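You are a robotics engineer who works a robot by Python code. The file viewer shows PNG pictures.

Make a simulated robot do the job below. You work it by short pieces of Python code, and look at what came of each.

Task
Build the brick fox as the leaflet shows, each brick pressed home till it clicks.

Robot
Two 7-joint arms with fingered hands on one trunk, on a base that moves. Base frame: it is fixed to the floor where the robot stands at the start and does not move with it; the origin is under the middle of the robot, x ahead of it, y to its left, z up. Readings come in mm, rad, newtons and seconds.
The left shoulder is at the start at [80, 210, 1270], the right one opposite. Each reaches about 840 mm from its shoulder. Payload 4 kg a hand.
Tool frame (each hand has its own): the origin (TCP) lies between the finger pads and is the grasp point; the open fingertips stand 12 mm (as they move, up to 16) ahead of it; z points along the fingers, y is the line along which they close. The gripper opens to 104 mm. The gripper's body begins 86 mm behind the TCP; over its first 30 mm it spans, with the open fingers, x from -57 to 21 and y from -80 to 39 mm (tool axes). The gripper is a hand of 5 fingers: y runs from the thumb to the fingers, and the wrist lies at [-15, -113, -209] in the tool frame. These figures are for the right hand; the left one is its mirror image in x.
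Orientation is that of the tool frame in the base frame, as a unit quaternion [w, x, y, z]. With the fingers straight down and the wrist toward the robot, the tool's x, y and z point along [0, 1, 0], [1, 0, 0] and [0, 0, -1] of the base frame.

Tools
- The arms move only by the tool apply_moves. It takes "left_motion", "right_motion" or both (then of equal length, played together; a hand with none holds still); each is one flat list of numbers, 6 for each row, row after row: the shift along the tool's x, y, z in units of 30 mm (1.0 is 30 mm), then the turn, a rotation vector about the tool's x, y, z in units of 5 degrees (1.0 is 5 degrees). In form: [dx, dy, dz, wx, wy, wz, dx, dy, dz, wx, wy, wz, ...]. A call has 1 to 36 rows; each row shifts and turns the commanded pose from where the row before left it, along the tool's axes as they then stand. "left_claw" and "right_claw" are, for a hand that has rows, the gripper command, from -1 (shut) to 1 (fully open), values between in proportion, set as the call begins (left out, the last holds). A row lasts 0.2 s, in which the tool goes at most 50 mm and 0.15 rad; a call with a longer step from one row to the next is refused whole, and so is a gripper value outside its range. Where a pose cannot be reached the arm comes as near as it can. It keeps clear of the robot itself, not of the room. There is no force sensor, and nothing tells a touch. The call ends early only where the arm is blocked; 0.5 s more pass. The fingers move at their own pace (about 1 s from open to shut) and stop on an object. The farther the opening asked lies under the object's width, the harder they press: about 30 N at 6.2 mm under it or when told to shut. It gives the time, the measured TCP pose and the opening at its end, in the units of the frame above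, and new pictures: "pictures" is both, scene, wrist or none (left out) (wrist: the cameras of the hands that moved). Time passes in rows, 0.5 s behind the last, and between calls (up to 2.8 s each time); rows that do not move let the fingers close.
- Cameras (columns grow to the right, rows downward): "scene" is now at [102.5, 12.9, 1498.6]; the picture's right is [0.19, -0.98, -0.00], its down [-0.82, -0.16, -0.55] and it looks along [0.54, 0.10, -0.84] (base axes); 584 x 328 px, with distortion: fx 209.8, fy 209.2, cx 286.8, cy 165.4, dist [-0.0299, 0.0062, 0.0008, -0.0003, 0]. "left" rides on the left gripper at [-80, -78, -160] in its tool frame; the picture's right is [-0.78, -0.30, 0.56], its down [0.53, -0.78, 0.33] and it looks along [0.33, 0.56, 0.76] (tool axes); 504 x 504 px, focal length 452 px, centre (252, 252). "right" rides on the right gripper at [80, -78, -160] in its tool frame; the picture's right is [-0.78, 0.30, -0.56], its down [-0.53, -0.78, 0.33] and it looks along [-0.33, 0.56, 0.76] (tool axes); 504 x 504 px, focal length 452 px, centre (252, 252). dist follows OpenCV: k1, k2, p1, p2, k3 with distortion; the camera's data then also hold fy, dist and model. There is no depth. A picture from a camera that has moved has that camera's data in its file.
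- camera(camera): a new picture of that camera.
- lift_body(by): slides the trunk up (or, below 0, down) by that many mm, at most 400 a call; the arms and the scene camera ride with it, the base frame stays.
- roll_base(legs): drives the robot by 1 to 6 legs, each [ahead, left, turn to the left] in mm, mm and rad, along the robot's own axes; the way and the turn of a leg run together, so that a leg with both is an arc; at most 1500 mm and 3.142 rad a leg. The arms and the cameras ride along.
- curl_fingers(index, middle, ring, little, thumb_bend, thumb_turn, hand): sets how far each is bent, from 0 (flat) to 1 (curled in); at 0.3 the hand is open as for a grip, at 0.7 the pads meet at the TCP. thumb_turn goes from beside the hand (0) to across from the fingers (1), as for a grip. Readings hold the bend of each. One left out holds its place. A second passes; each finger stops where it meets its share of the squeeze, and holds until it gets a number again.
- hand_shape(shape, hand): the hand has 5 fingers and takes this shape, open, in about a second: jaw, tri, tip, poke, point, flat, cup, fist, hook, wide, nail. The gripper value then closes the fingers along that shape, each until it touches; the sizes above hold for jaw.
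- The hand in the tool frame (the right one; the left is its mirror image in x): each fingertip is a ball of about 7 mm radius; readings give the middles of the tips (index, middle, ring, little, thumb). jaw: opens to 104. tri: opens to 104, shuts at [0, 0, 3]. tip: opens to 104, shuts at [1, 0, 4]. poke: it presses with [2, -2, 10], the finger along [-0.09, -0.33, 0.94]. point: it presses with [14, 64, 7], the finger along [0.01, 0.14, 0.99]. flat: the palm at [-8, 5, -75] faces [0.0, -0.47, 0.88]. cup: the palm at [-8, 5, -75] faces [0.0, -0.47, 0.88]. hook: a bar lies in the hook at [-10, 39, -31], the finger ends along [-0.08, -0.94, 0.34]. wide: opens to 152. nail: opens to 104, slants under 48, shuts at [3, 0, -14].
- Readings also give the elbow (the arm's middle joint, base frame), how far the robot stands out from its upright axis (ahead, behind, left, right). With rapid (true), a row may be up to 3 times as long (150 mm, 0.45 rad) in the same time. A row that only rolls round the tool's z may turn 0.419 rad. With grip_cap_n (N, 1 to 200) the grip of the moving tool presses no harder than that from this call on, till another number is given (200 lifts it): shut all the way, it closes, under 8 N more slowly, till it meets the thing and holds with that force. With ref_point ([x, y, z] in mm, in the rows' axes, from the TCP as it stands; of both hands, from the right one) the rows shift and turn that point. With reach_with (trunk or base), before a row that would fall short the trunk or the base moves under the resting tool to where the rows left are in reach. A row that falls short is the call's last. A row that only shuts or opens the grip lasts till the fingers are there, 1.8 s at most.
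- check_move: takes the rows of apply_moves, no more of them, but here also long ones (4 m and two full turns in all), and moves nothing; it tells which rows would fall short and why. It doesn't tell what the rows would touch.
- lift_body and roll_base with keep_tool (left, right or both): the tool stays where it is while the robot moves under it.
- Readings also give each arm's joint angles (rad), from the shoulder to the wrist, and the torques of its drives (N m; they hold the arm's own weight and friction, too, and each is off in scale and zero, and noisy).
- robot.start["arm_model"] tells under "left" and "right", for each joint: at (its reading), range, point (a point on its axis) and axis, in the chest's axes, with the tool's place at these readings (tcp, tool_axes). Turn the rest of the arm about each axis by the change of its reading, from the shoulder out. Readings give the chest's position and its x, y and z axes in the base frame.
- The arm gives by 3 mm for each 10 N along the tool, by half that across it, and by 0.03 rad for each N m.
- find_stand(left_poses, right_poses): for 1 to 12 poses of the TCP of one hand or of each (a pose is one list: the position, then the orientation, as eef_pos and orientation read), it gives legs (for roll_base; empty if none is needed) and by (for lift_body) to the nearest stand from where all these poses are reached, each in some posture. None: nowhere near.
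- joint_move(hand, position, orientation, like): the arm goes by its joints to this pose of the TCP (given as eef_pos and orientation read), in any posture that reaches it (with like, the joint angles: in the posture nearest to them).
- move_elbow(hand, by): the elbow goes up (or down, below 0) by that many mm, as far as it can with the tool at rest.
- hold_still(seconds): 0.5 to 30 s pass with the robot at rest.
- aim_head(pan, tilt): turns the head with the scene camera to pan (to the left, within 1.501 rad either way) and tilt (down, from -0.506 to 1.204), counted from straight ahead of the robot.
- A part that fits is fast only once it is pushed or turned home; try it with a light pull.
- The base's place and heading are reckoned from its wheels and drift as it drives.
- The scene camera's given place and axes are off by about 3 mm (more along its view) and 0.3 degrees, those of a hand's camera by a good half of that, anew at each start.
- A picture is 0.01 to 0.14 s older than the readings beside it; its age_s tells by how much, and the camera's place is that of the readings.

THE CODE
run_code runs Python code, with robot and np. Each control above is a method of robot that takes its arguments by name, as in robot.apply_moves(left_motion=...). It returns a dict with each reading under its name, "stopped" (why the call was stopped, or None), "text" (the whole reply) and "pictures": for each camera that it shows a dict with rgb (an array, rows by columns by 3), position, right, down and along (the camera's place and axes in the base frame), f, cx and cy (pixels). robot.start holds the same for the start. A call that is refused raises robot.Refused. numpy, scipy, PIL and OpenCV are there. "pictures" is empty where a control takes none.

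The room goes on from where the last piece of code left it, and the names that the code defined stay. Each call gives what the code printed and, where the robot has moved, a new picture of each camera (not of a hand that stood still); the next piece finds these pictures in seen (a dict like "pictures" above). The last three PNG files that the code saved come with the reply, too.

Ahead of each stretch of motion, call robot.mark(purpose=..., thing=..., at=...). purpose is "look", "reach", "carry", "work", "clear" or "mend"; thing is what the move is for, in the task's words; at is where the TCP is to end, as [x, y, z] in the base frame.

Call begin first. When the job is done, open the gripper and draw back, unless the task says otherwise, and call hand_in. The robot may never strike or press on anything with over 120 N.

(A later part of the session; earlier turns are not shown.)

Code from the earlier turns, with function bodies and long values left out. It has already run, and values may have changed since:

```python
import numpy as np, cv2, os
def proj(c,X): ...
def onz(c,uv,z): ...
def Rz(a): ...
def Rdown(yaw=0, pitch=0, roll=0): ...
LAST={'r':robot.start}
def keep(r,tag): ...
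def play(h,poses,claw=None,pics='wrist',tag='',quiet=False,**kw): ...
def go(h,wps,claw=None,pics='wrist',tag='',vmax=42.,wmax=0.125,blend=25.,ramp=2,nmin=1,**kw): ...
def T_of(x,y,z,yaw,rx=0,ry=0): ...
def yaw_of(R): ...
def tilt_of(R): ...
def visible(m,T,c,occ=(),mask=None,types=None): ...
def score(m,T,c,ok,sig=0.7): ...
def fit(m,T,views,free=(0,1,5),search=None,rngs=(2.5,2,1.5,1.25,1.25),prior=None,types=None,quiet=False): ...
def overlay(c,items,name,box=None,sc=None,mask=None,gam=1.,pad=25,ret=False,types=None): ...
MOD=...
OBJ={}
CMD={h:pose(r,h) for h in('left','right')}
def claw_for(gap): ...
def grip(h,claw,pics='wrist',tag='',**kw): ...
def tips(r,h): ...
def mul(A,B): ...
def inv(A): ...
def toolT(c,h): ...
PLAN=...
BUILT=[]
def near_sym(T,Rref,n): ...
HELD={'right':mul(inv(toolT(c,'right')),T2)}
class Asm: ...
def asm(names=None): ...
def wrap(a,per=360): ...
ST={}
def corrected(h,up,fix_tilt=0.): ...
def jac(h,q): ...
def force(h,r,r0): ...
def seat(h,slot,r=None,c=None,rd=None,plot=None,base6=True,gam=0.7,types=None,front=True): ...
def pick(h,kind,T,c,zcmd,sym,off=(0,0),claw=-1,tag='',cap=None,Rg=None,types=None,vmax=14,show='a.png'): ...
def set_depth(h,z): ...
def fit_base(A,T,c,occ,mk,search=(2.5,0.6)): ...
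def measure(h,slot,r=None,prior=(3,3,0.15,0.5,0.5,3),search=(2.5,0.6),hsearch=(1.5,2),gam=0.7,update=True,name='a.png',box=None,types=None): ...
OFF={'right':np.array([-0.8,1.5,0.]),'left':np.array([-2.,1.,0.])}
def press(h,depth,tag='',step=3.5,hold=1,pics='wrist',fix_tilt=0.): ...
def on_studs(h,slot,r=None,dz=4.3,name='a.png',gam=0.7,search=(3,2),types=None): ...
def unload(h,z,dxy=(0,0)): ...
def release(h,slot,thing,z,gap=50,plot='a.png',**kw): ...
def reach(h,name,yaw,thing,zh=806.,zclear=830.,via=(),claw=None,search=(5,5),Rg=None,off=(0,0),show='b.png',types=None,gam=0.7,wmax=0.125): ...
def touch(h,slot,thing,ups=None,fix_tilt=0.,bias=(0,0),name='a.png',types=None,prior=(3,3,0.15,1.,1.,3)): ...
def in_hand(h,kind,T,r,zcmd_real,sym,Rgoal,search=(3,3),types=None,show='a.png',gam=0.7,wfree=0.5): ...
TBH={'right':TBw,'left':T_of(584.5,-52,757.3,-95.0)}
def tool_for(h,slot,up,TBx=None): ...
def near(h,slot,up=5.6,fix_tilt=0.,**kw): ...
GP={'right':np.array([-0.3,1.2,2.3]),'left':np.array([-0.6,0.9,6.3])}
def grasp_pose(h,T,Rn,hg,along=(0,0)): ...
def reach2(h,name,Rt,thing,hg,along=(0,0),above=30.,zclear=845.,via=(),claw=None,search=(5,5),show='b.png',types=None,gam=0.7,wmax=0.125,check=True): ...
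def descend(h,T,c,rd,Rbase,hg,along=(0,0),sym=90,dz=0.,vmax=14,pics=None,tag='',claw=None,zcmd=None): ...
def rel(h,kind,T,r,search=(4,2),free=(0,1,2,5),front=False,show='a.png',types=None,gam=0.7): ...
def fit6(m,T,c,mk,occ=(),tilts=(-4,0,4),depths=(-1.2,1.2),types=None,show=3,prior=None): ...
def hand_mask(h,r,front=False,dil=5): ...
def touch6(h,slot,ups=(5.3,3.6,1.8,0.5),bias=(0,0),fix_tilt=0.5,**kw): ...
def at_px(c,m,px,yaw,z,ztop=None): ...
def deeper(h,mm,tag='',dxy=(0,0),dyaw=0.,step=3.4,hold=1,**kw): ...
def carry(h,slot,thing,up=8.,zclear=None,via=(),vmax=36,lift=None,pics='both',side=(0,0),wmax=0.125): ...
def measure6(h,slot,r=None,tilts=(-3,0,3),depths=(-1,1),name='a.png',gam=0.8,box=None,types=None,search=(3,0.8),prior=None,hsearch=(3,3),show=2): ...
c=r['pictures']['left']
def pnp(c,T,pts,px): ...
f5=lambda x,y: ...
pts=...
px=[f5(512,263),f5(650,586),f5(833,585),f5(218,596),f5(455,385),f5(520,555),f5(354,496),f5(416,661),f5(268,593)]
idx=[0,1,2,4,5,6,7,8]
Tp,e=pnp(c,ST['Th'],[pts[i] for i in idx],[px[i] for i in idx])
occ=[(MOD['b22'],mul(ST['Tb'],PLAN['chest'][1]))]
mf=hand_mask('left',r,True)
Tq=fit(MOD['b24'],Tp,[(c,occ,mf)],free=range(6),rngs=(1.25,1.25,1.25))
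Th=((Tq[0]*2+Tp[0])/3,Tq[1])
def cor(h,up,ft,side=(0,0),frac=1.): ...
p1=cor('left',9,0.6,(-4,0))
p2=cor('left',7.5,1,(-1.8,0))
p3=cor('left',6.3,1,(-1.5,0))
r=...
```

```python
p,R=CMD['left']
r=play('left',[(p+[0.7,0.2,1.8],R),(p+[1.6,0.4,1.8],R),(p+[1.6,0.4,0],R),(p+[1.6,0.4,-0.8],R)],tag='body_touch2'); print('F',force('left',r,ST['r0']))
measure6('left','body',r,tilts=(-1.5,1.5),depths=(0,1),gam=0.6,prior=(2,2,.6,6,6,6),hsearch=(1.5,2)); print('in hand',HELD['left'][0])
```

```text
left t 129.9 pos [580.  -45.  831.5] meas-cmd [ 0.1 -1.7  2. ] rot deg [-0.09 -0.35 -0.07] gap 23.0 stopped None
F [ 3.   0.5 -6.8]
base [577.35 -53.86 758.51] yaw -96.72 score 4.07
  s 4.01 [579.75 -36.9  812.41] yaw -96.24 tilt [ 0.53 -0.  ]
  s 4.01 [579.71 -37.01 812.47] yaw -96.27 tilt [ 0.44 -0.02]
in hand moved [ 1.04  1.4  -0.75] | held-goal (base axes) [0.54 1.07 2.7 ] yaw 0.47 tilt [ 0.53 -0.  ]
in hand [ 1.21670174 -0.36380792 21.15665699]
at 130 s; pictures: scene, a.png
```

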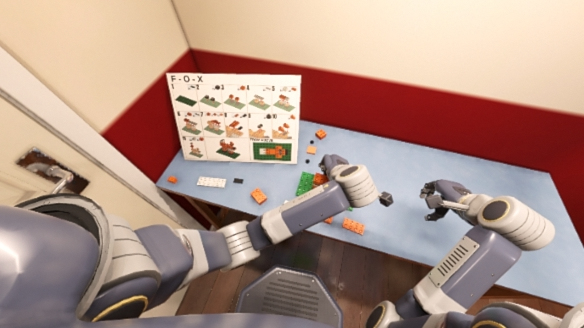

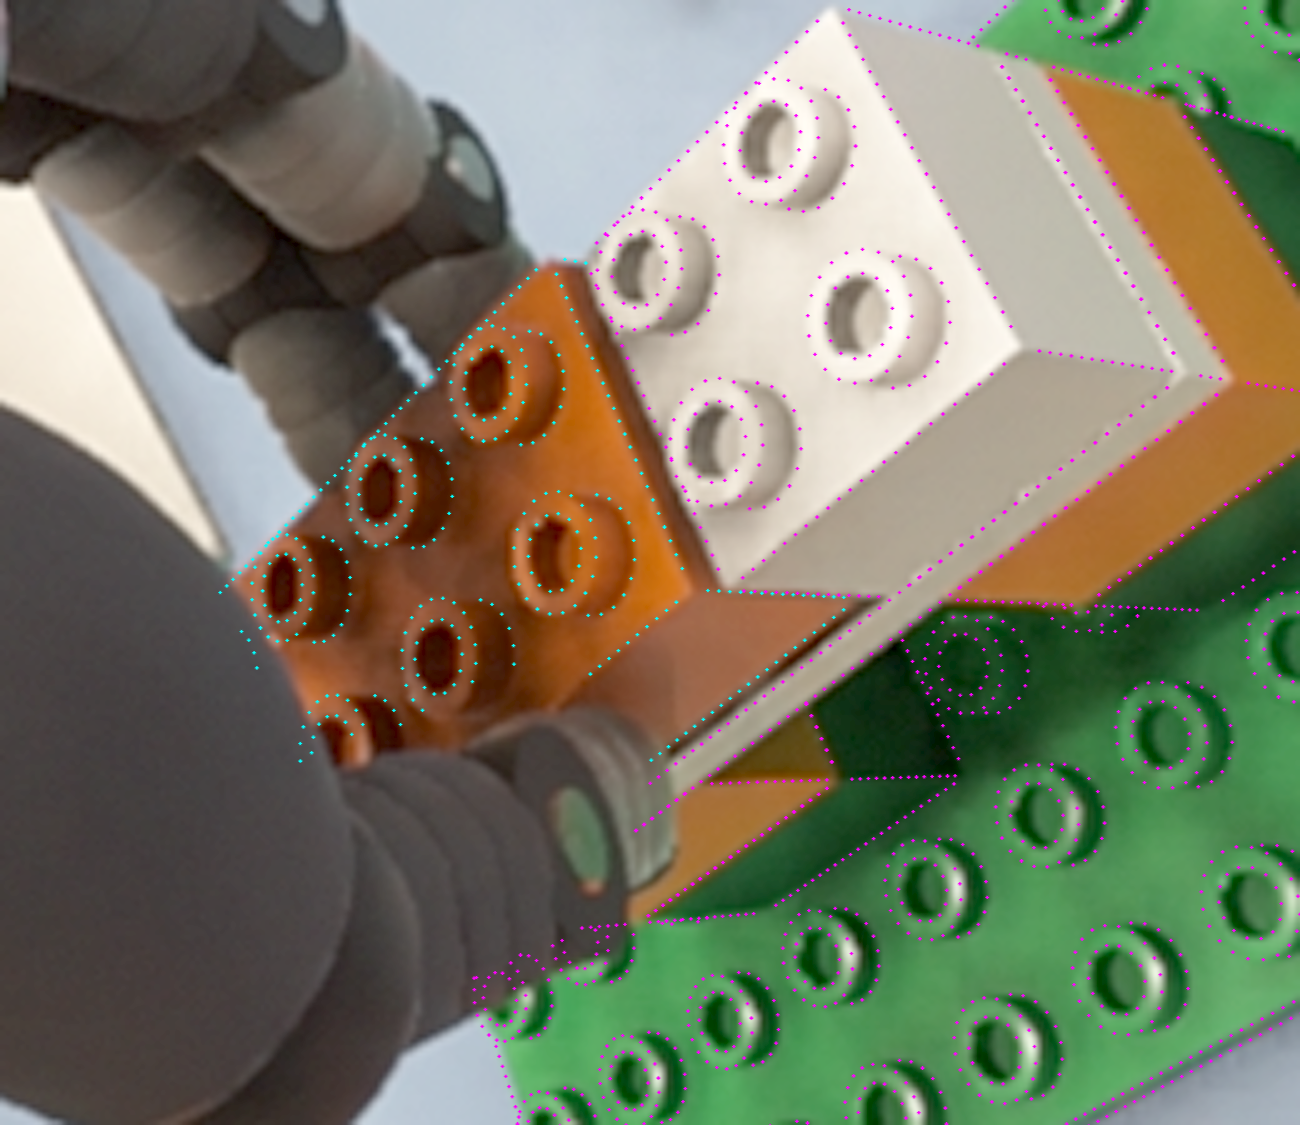

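```python
def seat(h,slot,r=None,c=None,rd=None,plot=None,gam=0.7,types=None,front=True):
    if c is None: r=r or LAST['r']; c=r['pictures'][h]; rd=r
    m=MOD[PLAN[slot][0]]; mf=hand_mask(h,rd,front); mk=hand_mask(h,rd)
    A=asm([n for n in BUILT if n!=slot]); Tb=ST.get('TB'+h); G=mul(Tb,PLAN[slot][1])
    Tb,s=fit_base(A,Tb,c,[(m,G)],mk,(2,0.8))
    Tb=fit(A,Tb,[(c,[(m,G)],mk)],free=range(6),prior=(9,9,9,.3,.3,3),quiet=True,rngs=(1.5,1.25))
    G=mul(Tb,PLAN[slot][1]); G1=(G[0]+[0,0,0.3],G[1]); ok=visible(m,G1,c,[(A,Tb)],mf,types)
    hi=[n for n in BUILT if n!=slot and PLAN[n][1][0][2]+MOD[PLAN[n][0]].h>PLAN[slot][1][0][2]+1]
    occ=[(MOD[PLAN[n][0]],mul(Tb,PLAN[n][1])) for n in hi]
    zs=np.arange(-2,6.1,0.25); sc=[score(m,(G[0]+[0,0,z],G[1]),c,ok) for z in zs]; z0=zs[int(np.argmax(sc))]
    T=fit(m,(G[0]+[0,0,z0],G[1]),[(c,occ,mf)],free=(2,),rngs=(1.25,1.25),quiet=True,types=types)
    T3=fit(m,T,[(c,occ,mf)],free=(2,3,4),rngs=(1.5,1.25),quiet=True,types=types)
    print('seat',slot,'dz scan %.2f fit %.2f'%(z0,T[0][2]-G[0][2]),'score %.2f'%max(sc),'| with tilt %.2f'%(T3[0][2]-G[0][2]),np.round(tilt_of(T3[1])-tilt_of(G[1]),2),'| base',np.round(Tb[0],2),'%.2f'%yaw_of(Tb[1]),tilt_of(Tb[1]),'s %.2f'%s)
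    ST['TB'+h]=(Tb[0],Rz(yaw_of(Tb[1])))
    if plot:
        uv=proj(c,G[0]); box=(int(max(0,uv[0]-115)),int(max(0,uv[1]-115)),int(min(504,uv[0]+115)),int(min(504,uv[1]+85)))
        overlay(c,[(A,Tb),(m,(G[0]+[0,0,0.08],G[1]))],plot,box=box,sc=5,gam=gam,mask=mf)
    return T[0][2]-G[0][2]
r=deeper('left',19,'body_press',dxy=(-0.3,0.5),step=3.3)
seat('left','body',r,plot='a.png',gam=0.6)
```

```text
left t 131.6 pos [579.3 -45.2 825.1] meas-cmd [-0.3 -2.4 14.6] rot deg [-0.48 -1.19  0.19] gap 23.9 stopped None
tips [[-8.2, 18.7, 3.0], [8.3, 19.2, 3.0], [25.4, -4.0, -65.8], [37.0, -5.0, -70.8], [1.3, -21.1, 2.3]] bend [0.62, 0.62, 1.0, 1.0, 0.58, 1.0]
F [  4.4  -2.3 -30.6]
seat body dz scan 0.00 fit 0.02 score 3.90 | with tilt 0.08 [-0.04 -0.36] | base [577.35 -53.6  757.49] -96.75 [-0.1   0.35] s 4.04
at 132 s; pictures: scene, left, a.png
```

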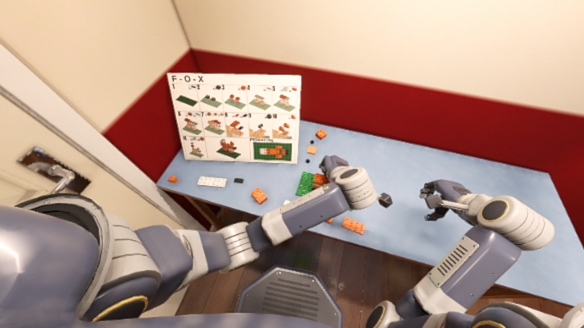

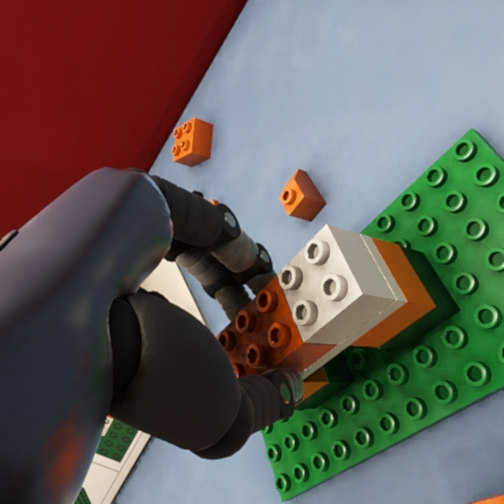

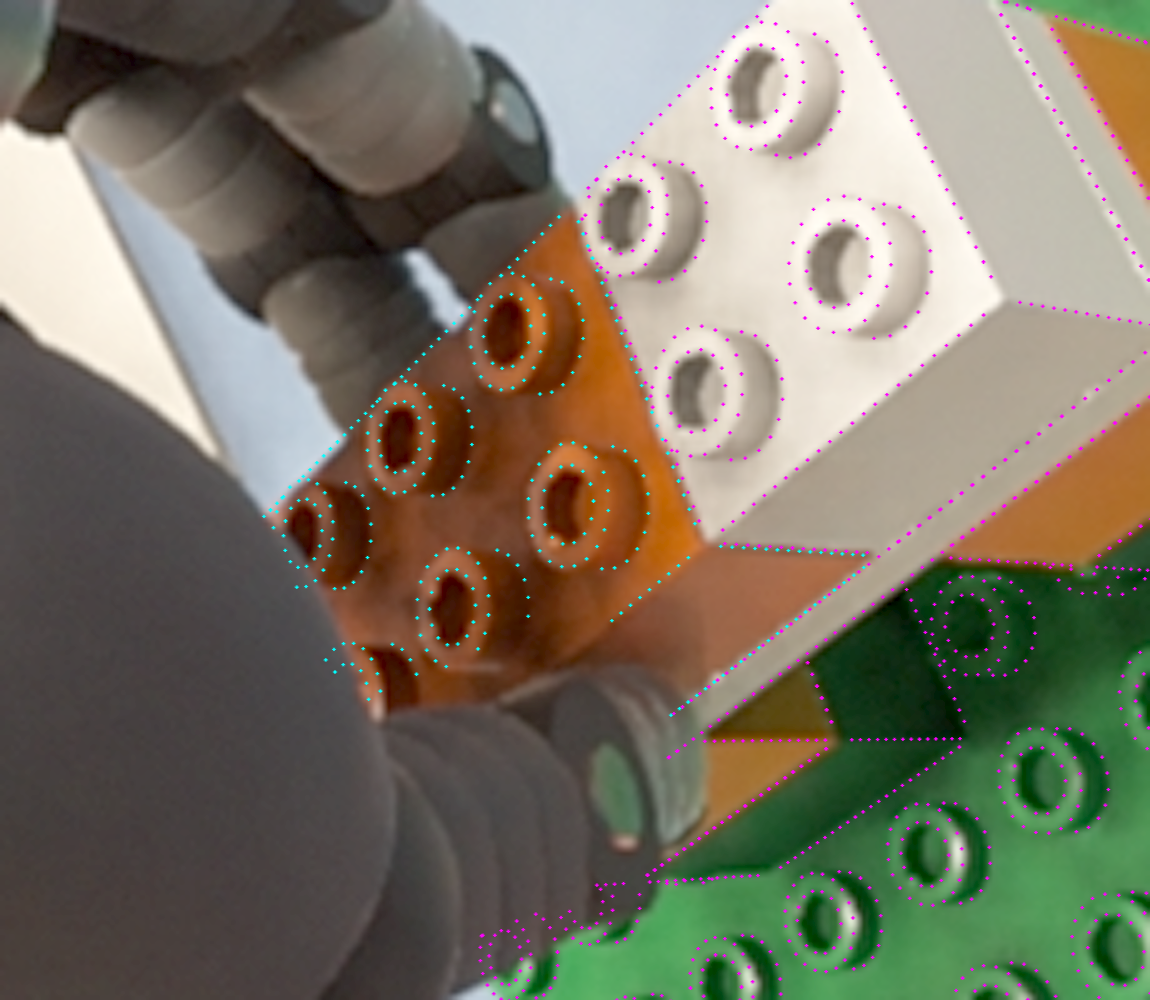

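```python
r=release('left','body','orange 2x4 brick',825.5,gap=48,plot=None)
TBH['left']=ST['TBleft']; print(TBH['left'][0],yaw_of(TBH['left'][1]))
OBJ['b23'][1]=T_of(510,164,757.2,-127.8)
r,c,T=reach2('left','b23',Rdown(-37.8),'orange 2x3 brick',12.5,along=(7,0),above=31,zclear=864,via=[([545,60,862],Rdown(-22,0,8)),([508,155,835],Rdown(-37.8))])
```

```text
left t 134.1 pos [579.9 -43.1 823.5] meas-cmd [ 0.3 -0.3 -2. ] rot deg [ 0.1  -0.18 -0.13] gap 49.0 stopped None
seat body dz scan 0.00 fit 0.02 score 4.03 | with tilt -0.01 [-0.18 -0.1 ] | base [577.58 -52.5  758.34] -96.98 [-0.05  0.36] s 4.05
[577.57503976 -52.50315571 758.34330915] -96.9778573380167
left t 136.9 pos [503.8 160.4 806.2] meas-cmd [-1.6  0.9 -0.8] rot deg [-0.   -0.26 -0.15] gap 48.7 stopped None
fit [511.98 163.48 757.2 ] yaw -128.00 tilt [-0.  0.] n 443 med 0.22
at 137 s; pictures: scene, left, b.png
```

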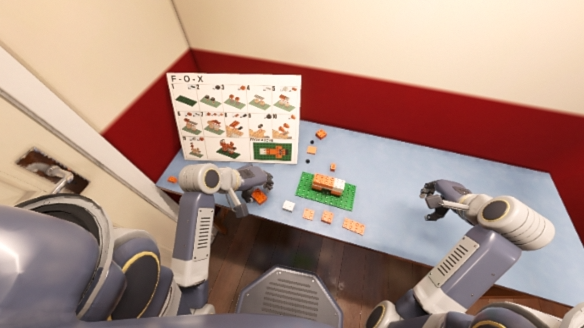

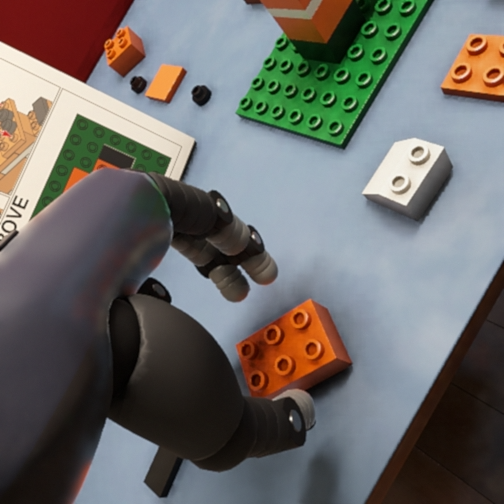

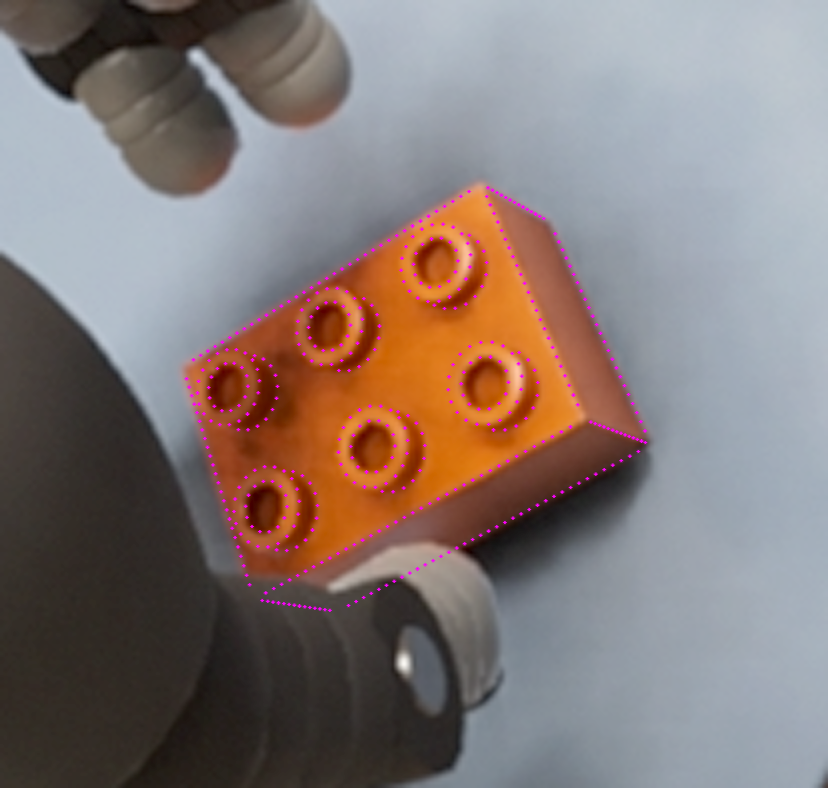

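```python
A_,B_=onz(c,[(400,184),(420,154)],757.2+23.3); ya=np.degrees(np.arctan2(*(B_-A_)[1::-1]))+90; M=(A_+B_)/2
Ts=T_of(M[0]+8*np.cos(np.radians(ya)),M[1]+8*np.sin(np.radians(ya)),757.2,ya)
OBJ['s22']=[MOD['s22'],fit(MOD['s22'],Ts,[(c,(),None)],search=(3,4))]; overlay(c,[OBJ['s22']],'b.png',pad=15,sc=5)
rl=r
r=descend('left',T,c,rl,None,12.5,along=(7,0))
r=grip('left',-1,tag='b23_grip'); tips(r,'left')
T2=in_hand('left','b23',T,r,toolT(r['pictures']['left'],'left')[0][2],2,Rz(-97-30),show=None)
OFF['left']=np.array([0.,-0.8,0.])
r=carry('left','rump','orange 2x3 brick',up=8,lift=830,zclear=872,via=[([530,110,862],Rdown(-28))])
measure('left','rump',r,search=(4,1))
```

```text
fit [497.46  59.69 757.2 ] yaw -9.23 tilt [-0.  0.] n 291 med 0.24
to [507.5 158.8 775.8] turn -0.06
left t 138.2 pos [508.4 158.3 773.6] meas-cmd [ 0.9 -0.5 -2.2] rot deg [-0.   -0.26 -0.08] gap 48.7 stopped None
left t 139.9 pos [508.4 158.5 773.8] meas-cmd [ 0.9 -0.3 -2. ] rot deg [-0.16 -0.2   0.07] gap 24.4 stopped None
tips [[-9.1, 21.2, 4.2], [9.0, 20.2, 4.1], [25.3, -6.7, -59.9], [35.1, -7.2, -65.9], [-0.7, -20.3, 1.7]] bend [0.6, 0.6, 0.98, 0.99, 0.59, 1.0]
fit [511.94 162.62 757.62] yaw -126.79 tilt [-0.  0.] n 315 med 0.26
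fit [512.47 162.62 756.85] yaw -126.88 tilt [-0.  0.] n 316 med 0.23
in hand [ 6.48  1.04 18.67] depth by height 18.27 by size 19.04 finger mid y 0.45
left t 142.3 pos [579.4 -20.1 855.1] meas-cmd [-1.  -1.8 -0.3] rot deg [0.29 0.05 0.02] gap 24.2 stopped None
tips [[-7.9, 19.7, 4.1], [9.0, 20.2, 4.1], [24.2, -5.1, -64.7], [37.2, -4.7, -71.7], [-0.1, -20.3, 2.9]] bend [0.6, 0.61, 1.0, 1.0, 0.59, 1.0]
held fit [580.68 -12.64 836.96] yaw -96.76 tilt [1.59 0.37] n 463 med 0.14
base [577.43 -51.96 758.59] yaw -96.96 score 4.23
in hand moved [-0.23  0.95  0.01] | held-goal (base axes) [-1.6  -0.39  7.97] yaw 0.20 tilt [1.59 0.37]
at 142 s; pictures: scene, left, b.png, a.png
```

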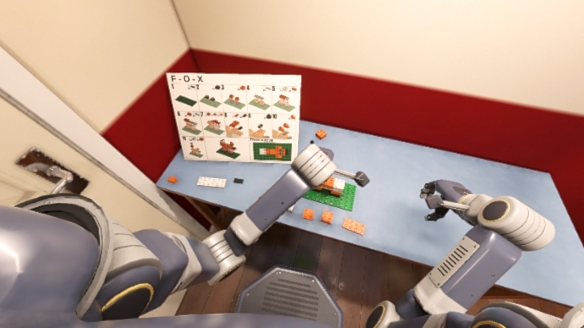

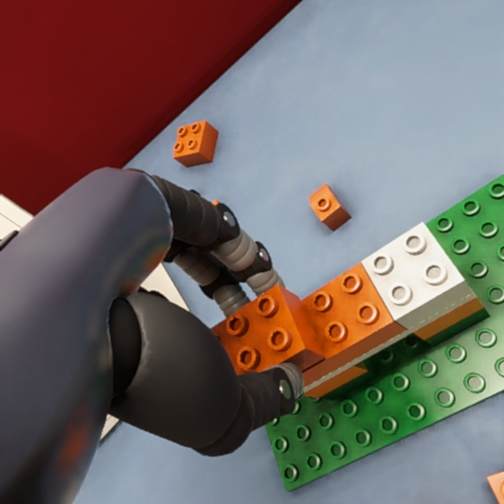

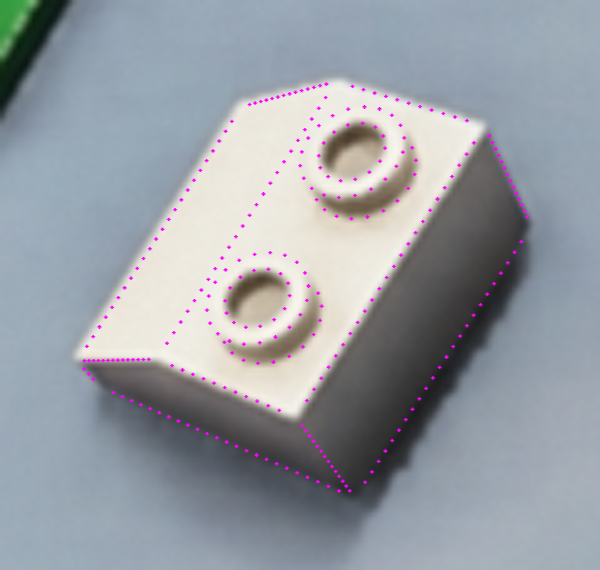

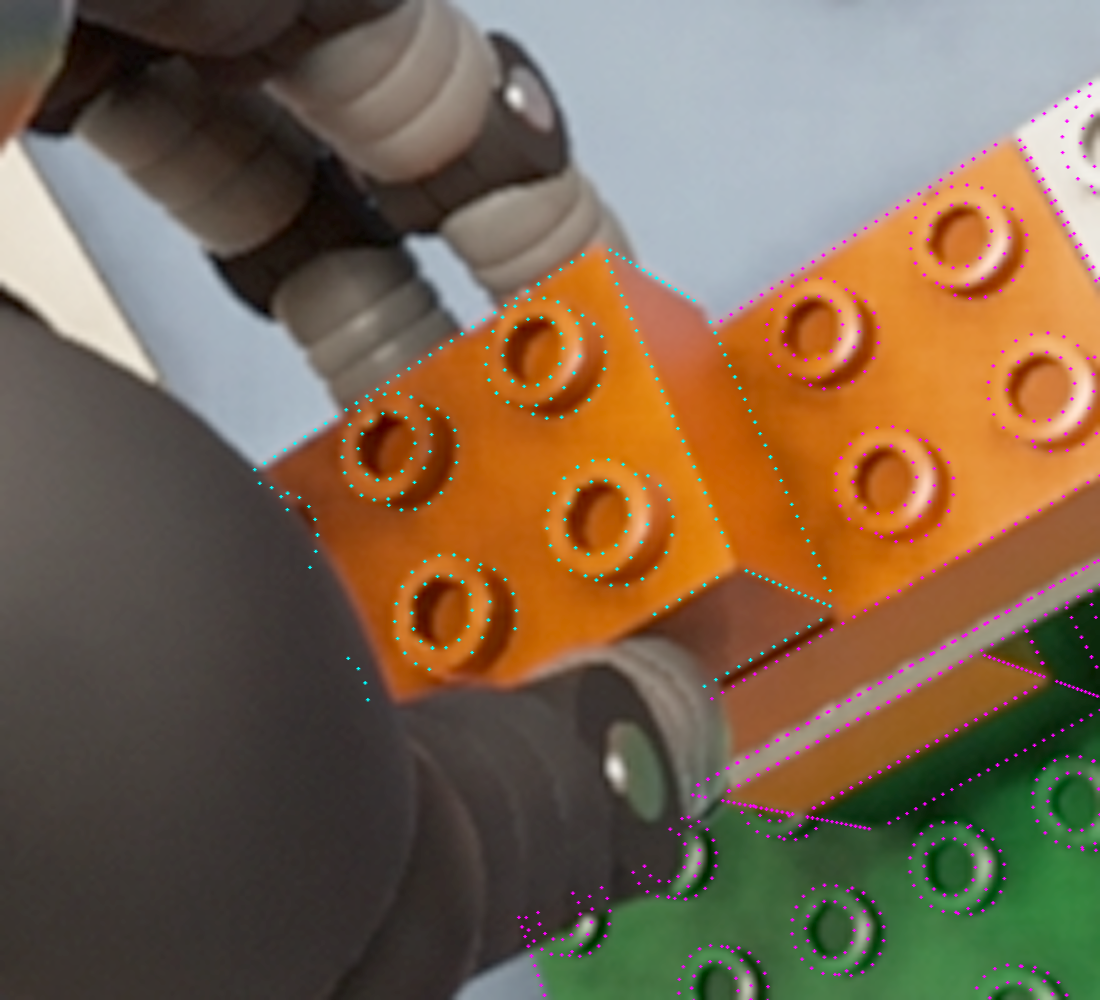

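```python
measure6('left','rump',r,tilts=(-2,0,2),depths=(0,),prior=(2,2,0.5,6,6,6),hsearch=None,name='b.png'); print(HELD['left'][0])
robot.mark(purpose='work',thing='orange 2x3 brick',at=corrected('left',0)[0].tolist())
r=touch6('left','rump',ups=(6.8,5.3,3.6,1.8,0.3),fix_tilt=0.7,depths=(0,),prior=(2,2,0.5,6,6,6),hsearch=(1.5,2)); seat('left','rump',r)
```

```text
base [577.43 -51.96 758.6 ] yaw -96.96 score 4.23
  s 3.77 [580.5  -12.52 837.13] yaw -96.61 tilt [2.12 0.75]
  s 3.77 [580.5  -12.55 837.13] yaw -96.62 tilt [2.04 0.74]
in hand moved [-0.17  0.13  0.17] | held-goal (base axes) [-1.78 -0.27  8.14] yaw 0.35 tilt [2.12 0.75]
[ 7.49197159  0.49257009 18.49839686]
left t 143.5 pos [581.8 -18.8 847.7] meas-cmd [-0.2 -1.3 -0. ] rot deg [ 0.33 -0.39 -0.11] gap 24.3 stopped None
F [ 1.4 -2.8 -4.3]
tips [[-7.9, 19.7, 4.1], [9.0, 20.2, 4.1], [24.2, -5.1, -64.7], [37.2, -4.7, -71.7], [-0.1, -20.3, 2.9]] bend [0.6, 0.61, 1.0, 1.0, 0.59, 1.0]
base [578.49 -51.94 758.54] yaw -96.98 score 4.16
  s 4.00 [584.16 -11.61 831.03] yaw -97.12 tilt [ 0.7  -0.16]
  s 4.00 [584.15 -11.63 831.03] yaw -97.13 tilt [ 0.66 -0.16]
in hand moved [-0.12  0.02  0.22] | held-goal (base axes) [0.81 0.63 2.09] yaw -0.14 tilt [ 0.7  -0.16]
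seat rump dz scan 3.25 fit 3.17 score 3.85 | with tilt 3.33 [ 0.11 -0.27] | base [578.47 -51.93 758.42] -96.98 [0.02 0.1 ] s 4.16
at 143 s; pictures: scene, left, b.png, a.png
```

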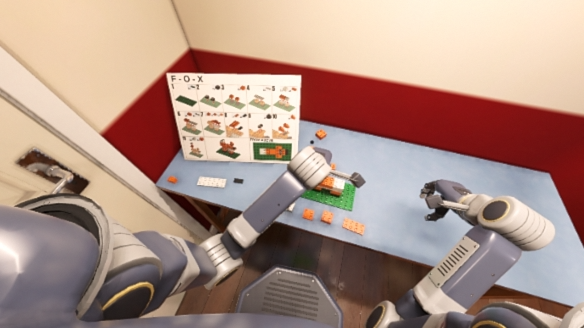

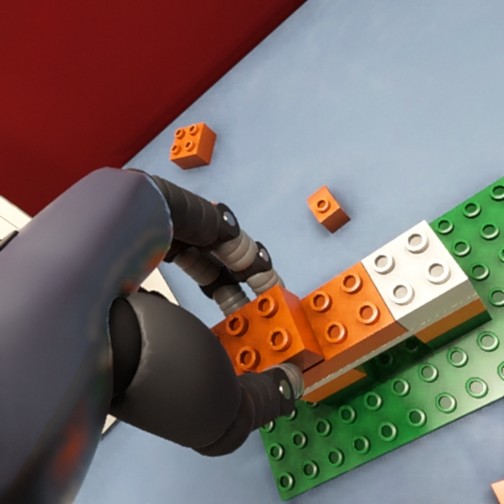

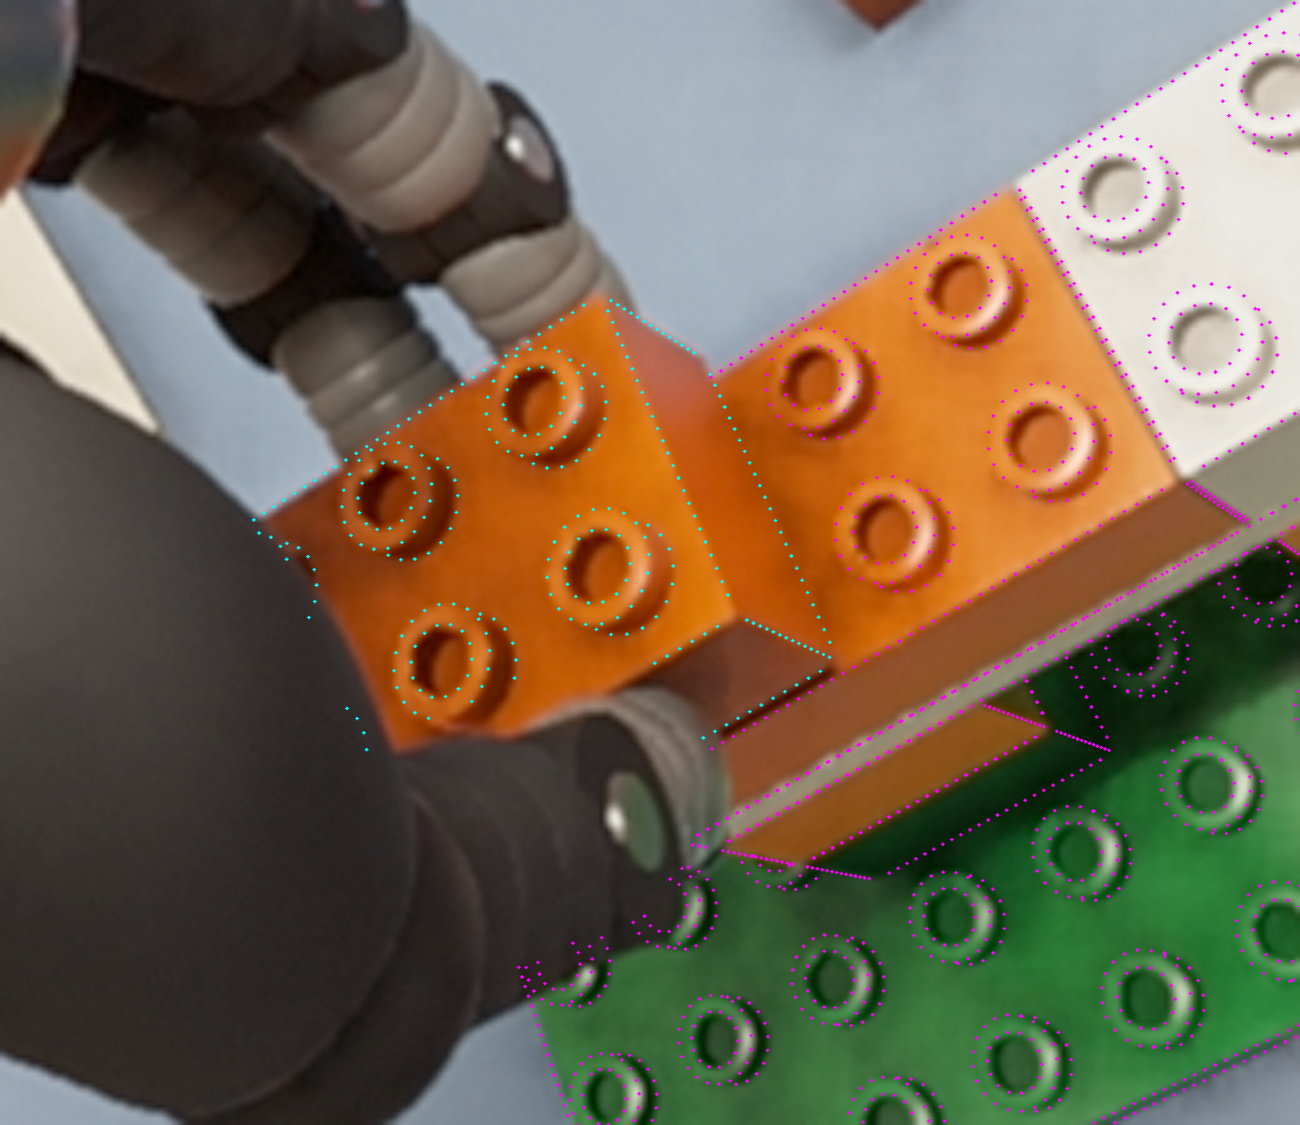

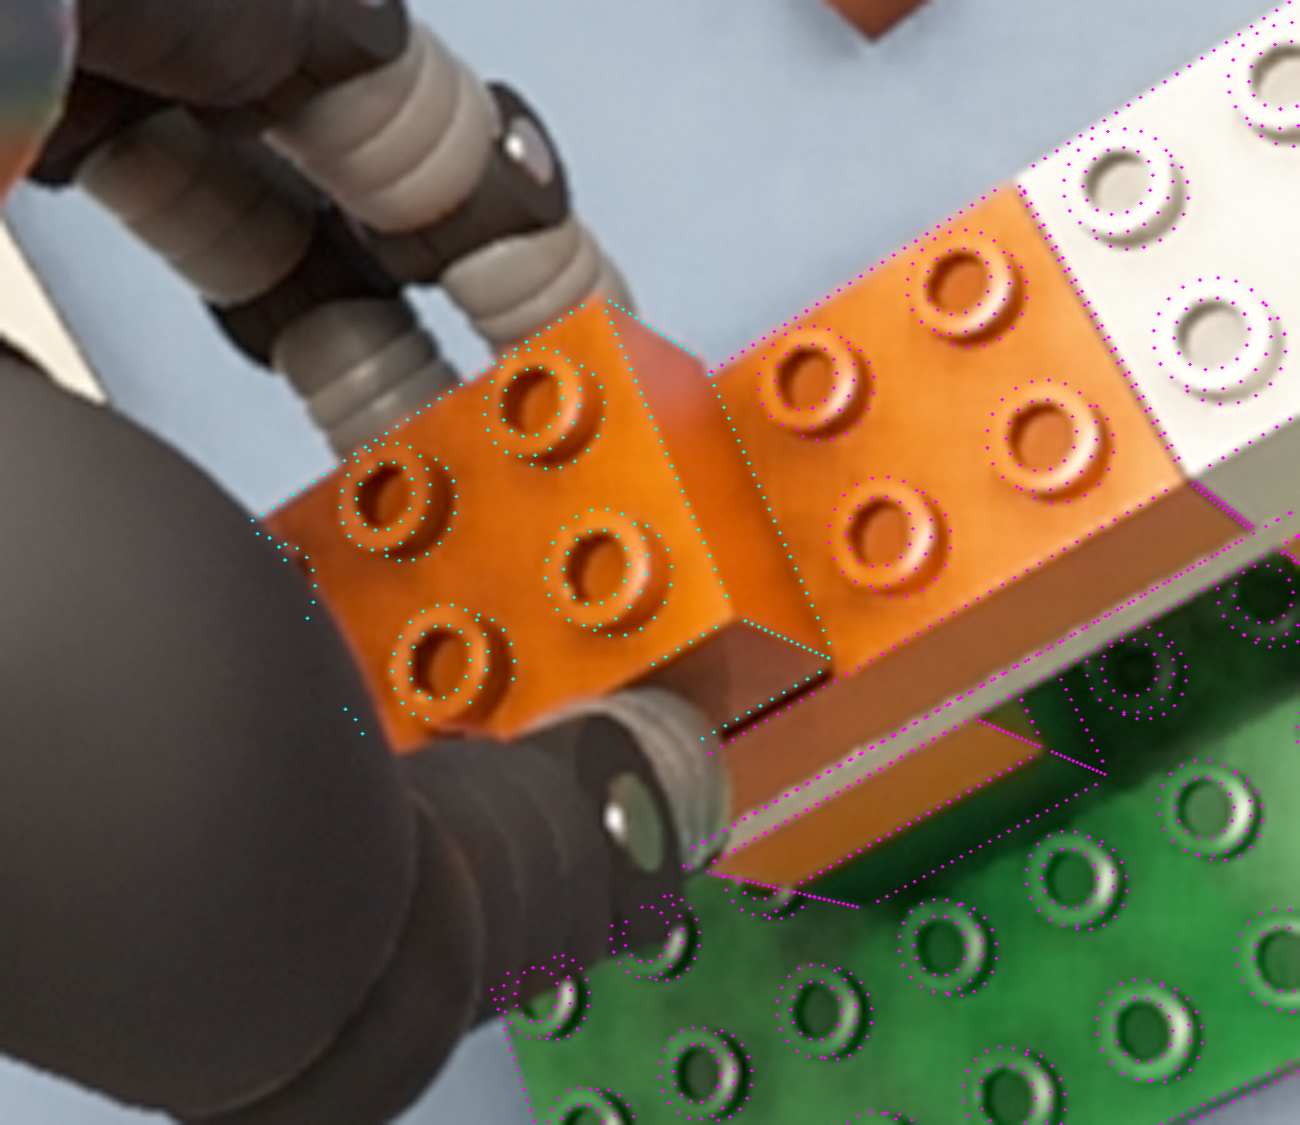

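```python
r=deeper('left',17,'rump_press',dxy=(-0.6,0.3))
seat('left','rump',r,plot='a.png')
```

```text
left t 145.1 pos [583.9 -17.8 842.8] meas-cmd [ 2.5 -0.6 12.1] rot deg [-0.13 -1.08  0.22] gap 24.7 stopped None
tips [[-8.7, 19.4, 3.0], [8.7, 17.7, 2.6], [24.2, -5.1, -64.7], [37.2, -4.7, -71.7], [-0.2, -21.2, 2.9]] bend [0.61, 0.62, 1.0, 1.0, 0.59, 1.0]
F [  6.2  -5.1 -26.1]
seat rump dz scan 0.00 fit -0.05 score 3.95 | with tilt -0.12 [-0.38 -0.27] | base [577.27 -51.76 757.85] -97.01 [-0.05  0.24] s 4.14
at 145 s; pictures: scene, left, a.png
```

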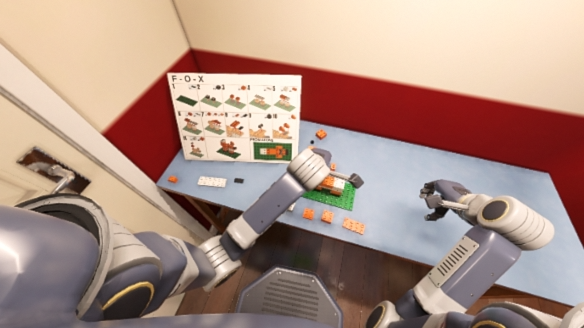

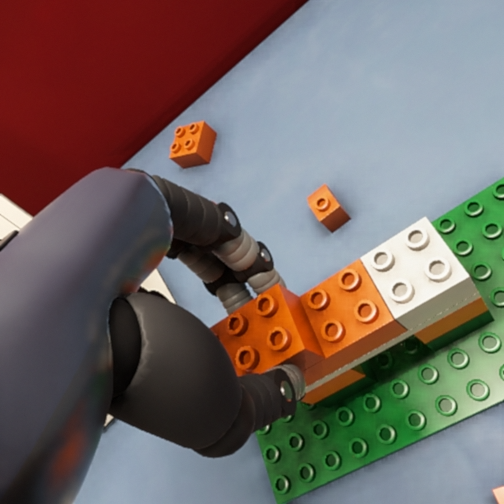

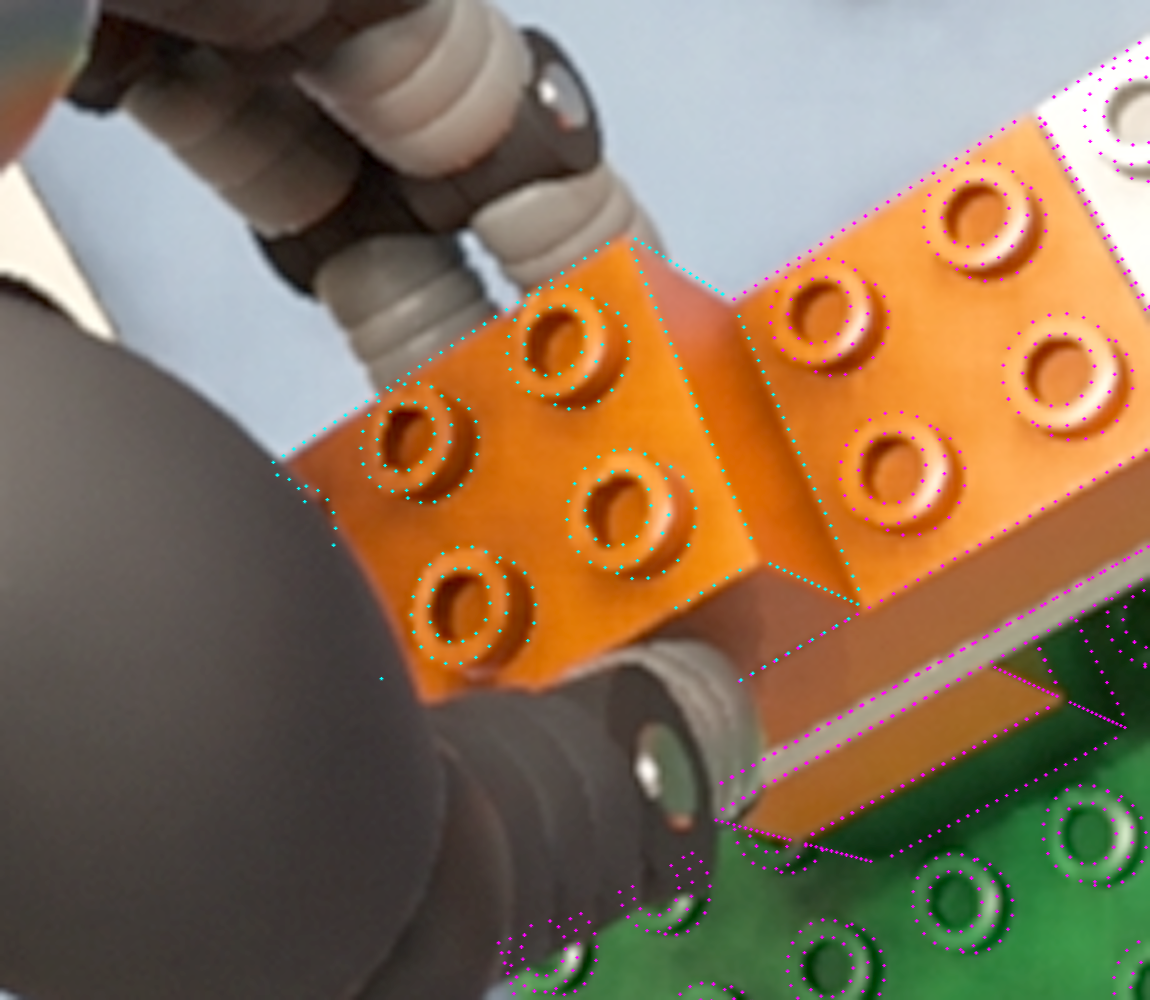

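```python
r=release('left','rump','orange 2x3 brick',843,gap=48,plot=None)
TBH['left']=ST['TBleft']
GPT=dict(GP); GPN={'right':np.array([1.0,0.4,-13.5]),'left':np.array([-2.0,-0.7,-10.9])}
p,R=CMD['left']
robot.mark(purpose='reach',thing='second white 2x6 plate',at=[536,340,753])
r=go('left',[(p+[0,0,38],R),([545,200,865],Rdown(0)),([536,338,812],Rdown(4.3))],pics=None,blend=16)
r=robot.hand_shape(shape='nail',hand='left'); keep(r,'lnail')
GP['left']=GPN['left']; OBJ['wp2'][1]=T_of(535,340,757.2,-85.6)
r,c,T=reach2('left','wp2',Rdown(4.4),'second white 2x6 plate',6,above=24,zclear=0,claw=claw_for(42)); tips(r,'left')
```

```text
left t 147.4 pos [582.2 -18.7 841.6] meas-cmd [ 0.8 -1.5 -1.4] rot deg [ 0.34 -0.23 -0.11] gap 47.8 stopped None
seat rump dz scan -0.25 fit -0.05 score 3.95 | with tilt -0.10 [-0.39 -0.19] | base [578.02 -53.33 758.18] -97.03 [-0.07  0.14] s 4.17
left t 150.3 pos [538.2 338.2 812.2] meas-cmd [2.2 0.2 0.2] rot deg [ 0.09 -0.24 -0.09] gap 48.1 stopped None
left t 152.0 pos [536.6 342.4 776.1] meas-cmd [ 1.1  0.4 -0.2] rot deg [ 0.09 -0.24 -0.19] gap 58.4 stopped None
fit [534.79 341.23 757.2 ] yaw -85.53 tilt [-0.  0.] n 710 med 0.21
tips [[0.5, 35.9, -1.7], [8.4, -4.2, -46.9], [24.9, -7.4, -54.2], [37.5, -8.4, -61.7], [0.6, -36.3, -5.7]] bend [0.5, 0.93, 0.95, 0.96, 0.38, 1.0]
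at 152 s; pictures: scene, left, b.png
```

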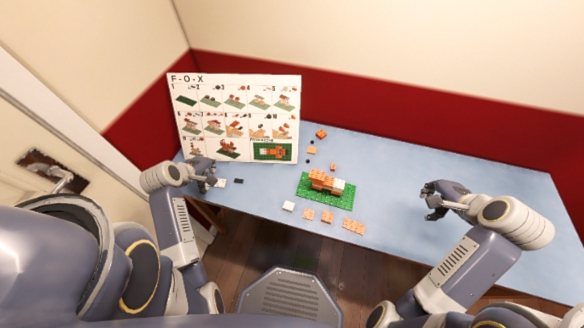

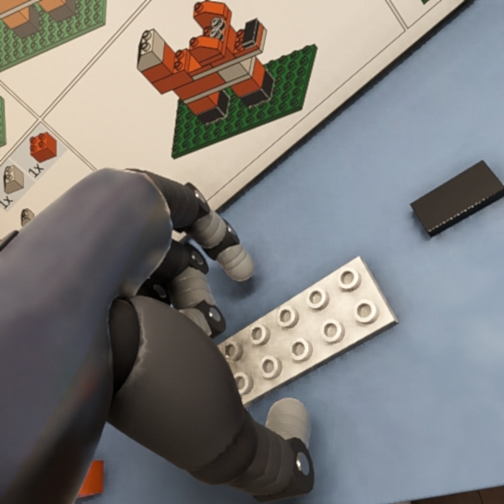

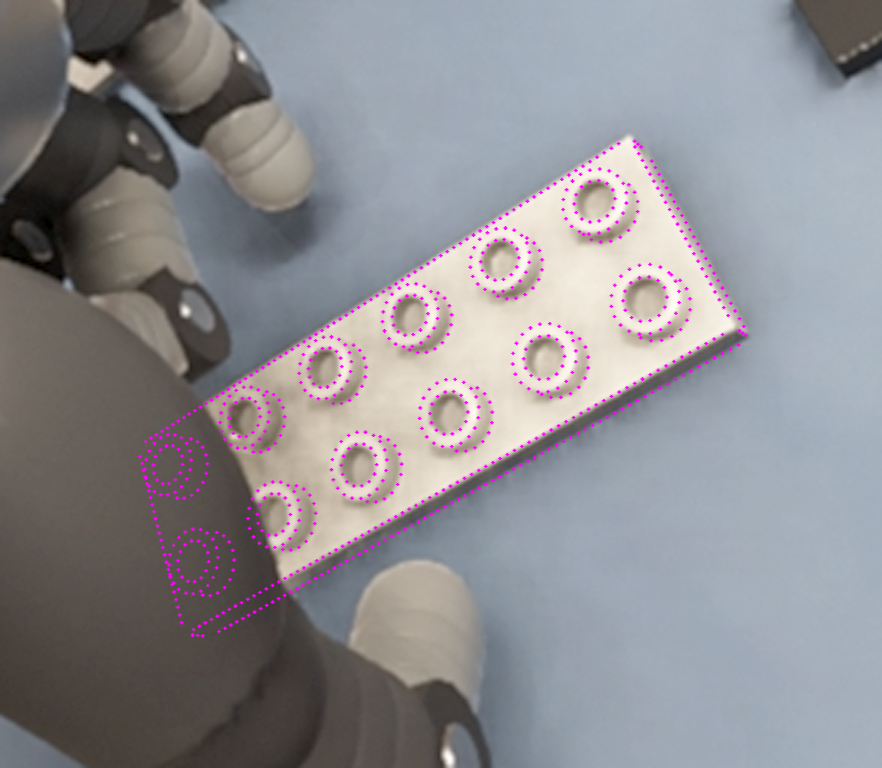

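```python
def nail_down(h,kind,T,c,rd,zc,along=(0,0),sym=90,slow=0,tag='',dyaw=0.):
    Tt=toolT(c,h); p,R=CMD[h]
    hy=np.degrees(np.arctan2(Tt[1][1,1],Tt[1][0,1])); dy=(wrap(yaw_of(T[1])-hy,sym) if sym else 0.)+dyaw; dR=Rz(dy)
    tg=p+grasp_pose(h,T,dR@Tt[1],6,along)-Tt[0]; print('to',np.round(tg[:2],1),zc,'turn %.2f'%dy)
    zs=[p[2]-0.5*(i+1) for i in range(slow)]; z=p[2]-0.5*slow
    while z-zc>9: z-=min(8,z-zc-3); zs.append(z)
    zs+=[(z+zc)/2,zc] if z-zc>4 else [zc]
    r=play(h,[(np.r_[tg[:2],z],dR@R) for z in zs],tag=tag+'_down'); tips(r,h); print('F',force(h,r,rd)); return r
rl=r
r=nail_down('left','p26',T,c,rl,752.3,slow=2,tag='wp2')
T=rel('left','p26',T,r,search=(2,1))
```

```text
to [534.9 341.5] 752.3 turn 0.28
left t 153.8 pos [537.3 341.3 753. ] meas-cmd [ 2.4 -0.2  0.7] rot deg [ 0.26 -0.39 -0.06] gap 42.1 stopped None
tips [[-1.5, 28.8, -13.7], [8.4, -4.2, -46.9], [24.9, -7.4, -54.2], [37.5, -8.4, -61.7], [-1.0, -29.3, -14.9]] bend [0.64, 0.93, 0.95, 0.96, 0.41, 1.0]
F [ 3.1  0.4 -6.8]
fit [534.77 340.82 758.04] yaw -85.53 tilt [-0.  0.] n 572 med 0.13
in tool [-0.2  -1.35 -3.85]
at 154 s; pictures: scene, left, a.png
```

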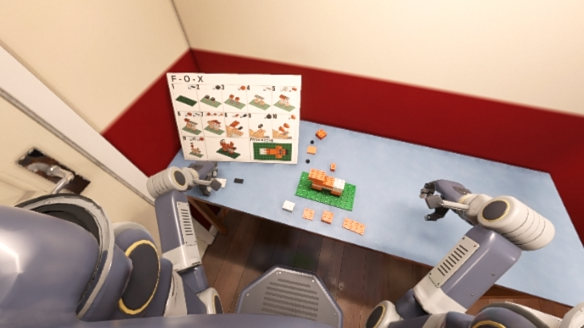

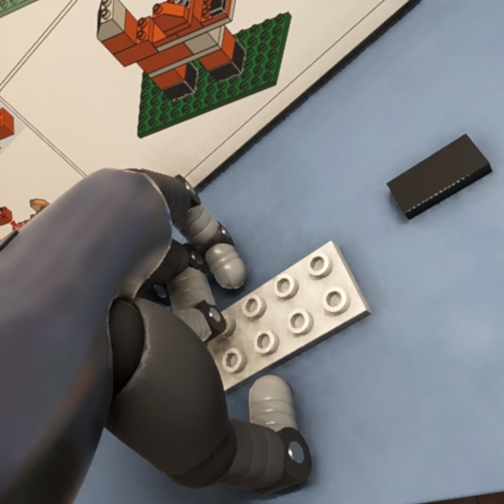

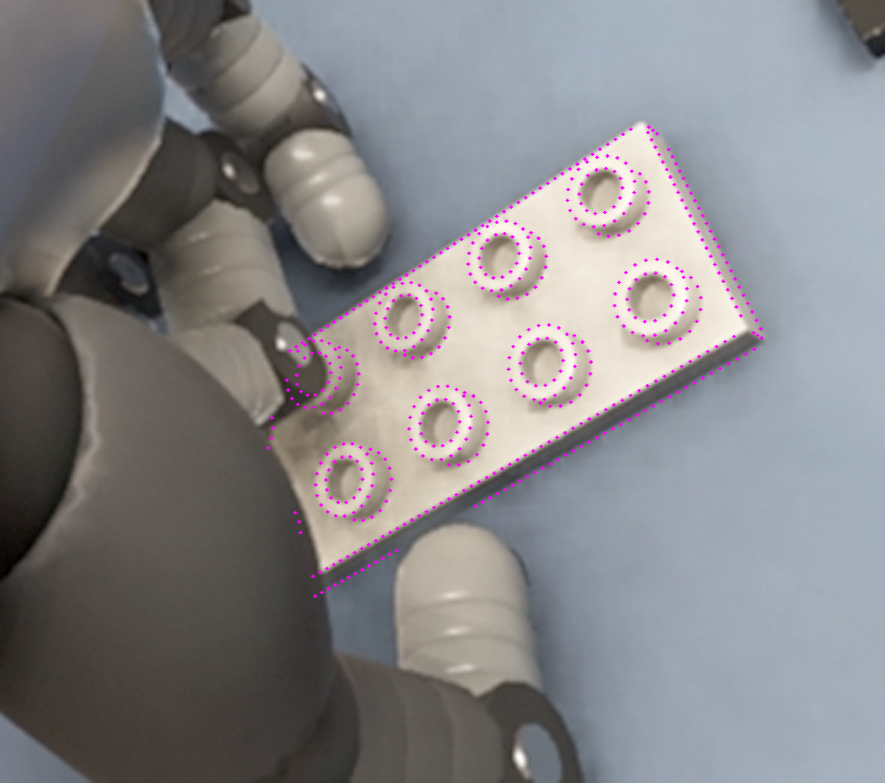

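```python
r=grip('left',-1,tag='wp2_grip',grip_cap_n=5); tips(r,'left'); print('F',force('left',r,rl))
T5=rel('left','p26',T,r,search=(5,3),free=range(6),show='b.png')
HELD['left']=mul(inv(toolT(r['pictures']['left'],'left')),near_sym(T5,Rz(-90),2))
```

```text
left t 154.5 pos [536.8 339.4 751.5] meas-cmd [ 1.9 -2.1 -0.8] rot deg [ 0.26 -0.39 -0.06] gap 33.1 stopped None
tips [[-1.5, 21.9, -13.9], [8.4, -4.2, -46.9], [24.9, -7.4, -54.2], [37.5, -8.4, -61.7], [-2.1, -24.6, -16.1]] bend [0.71, 0.93, 0.95, 0.96, 0.46, 1.0]
F [-0.4  0.2 -5. ]
fit [535.86 340.48 758.04] yaw -84.69 tilt [ 0.17 -0.11] n 535 med 0.13
in tool [ 0.04 -0.42 -4.35]
at 155 s; pictures: scene, left, b.png
```

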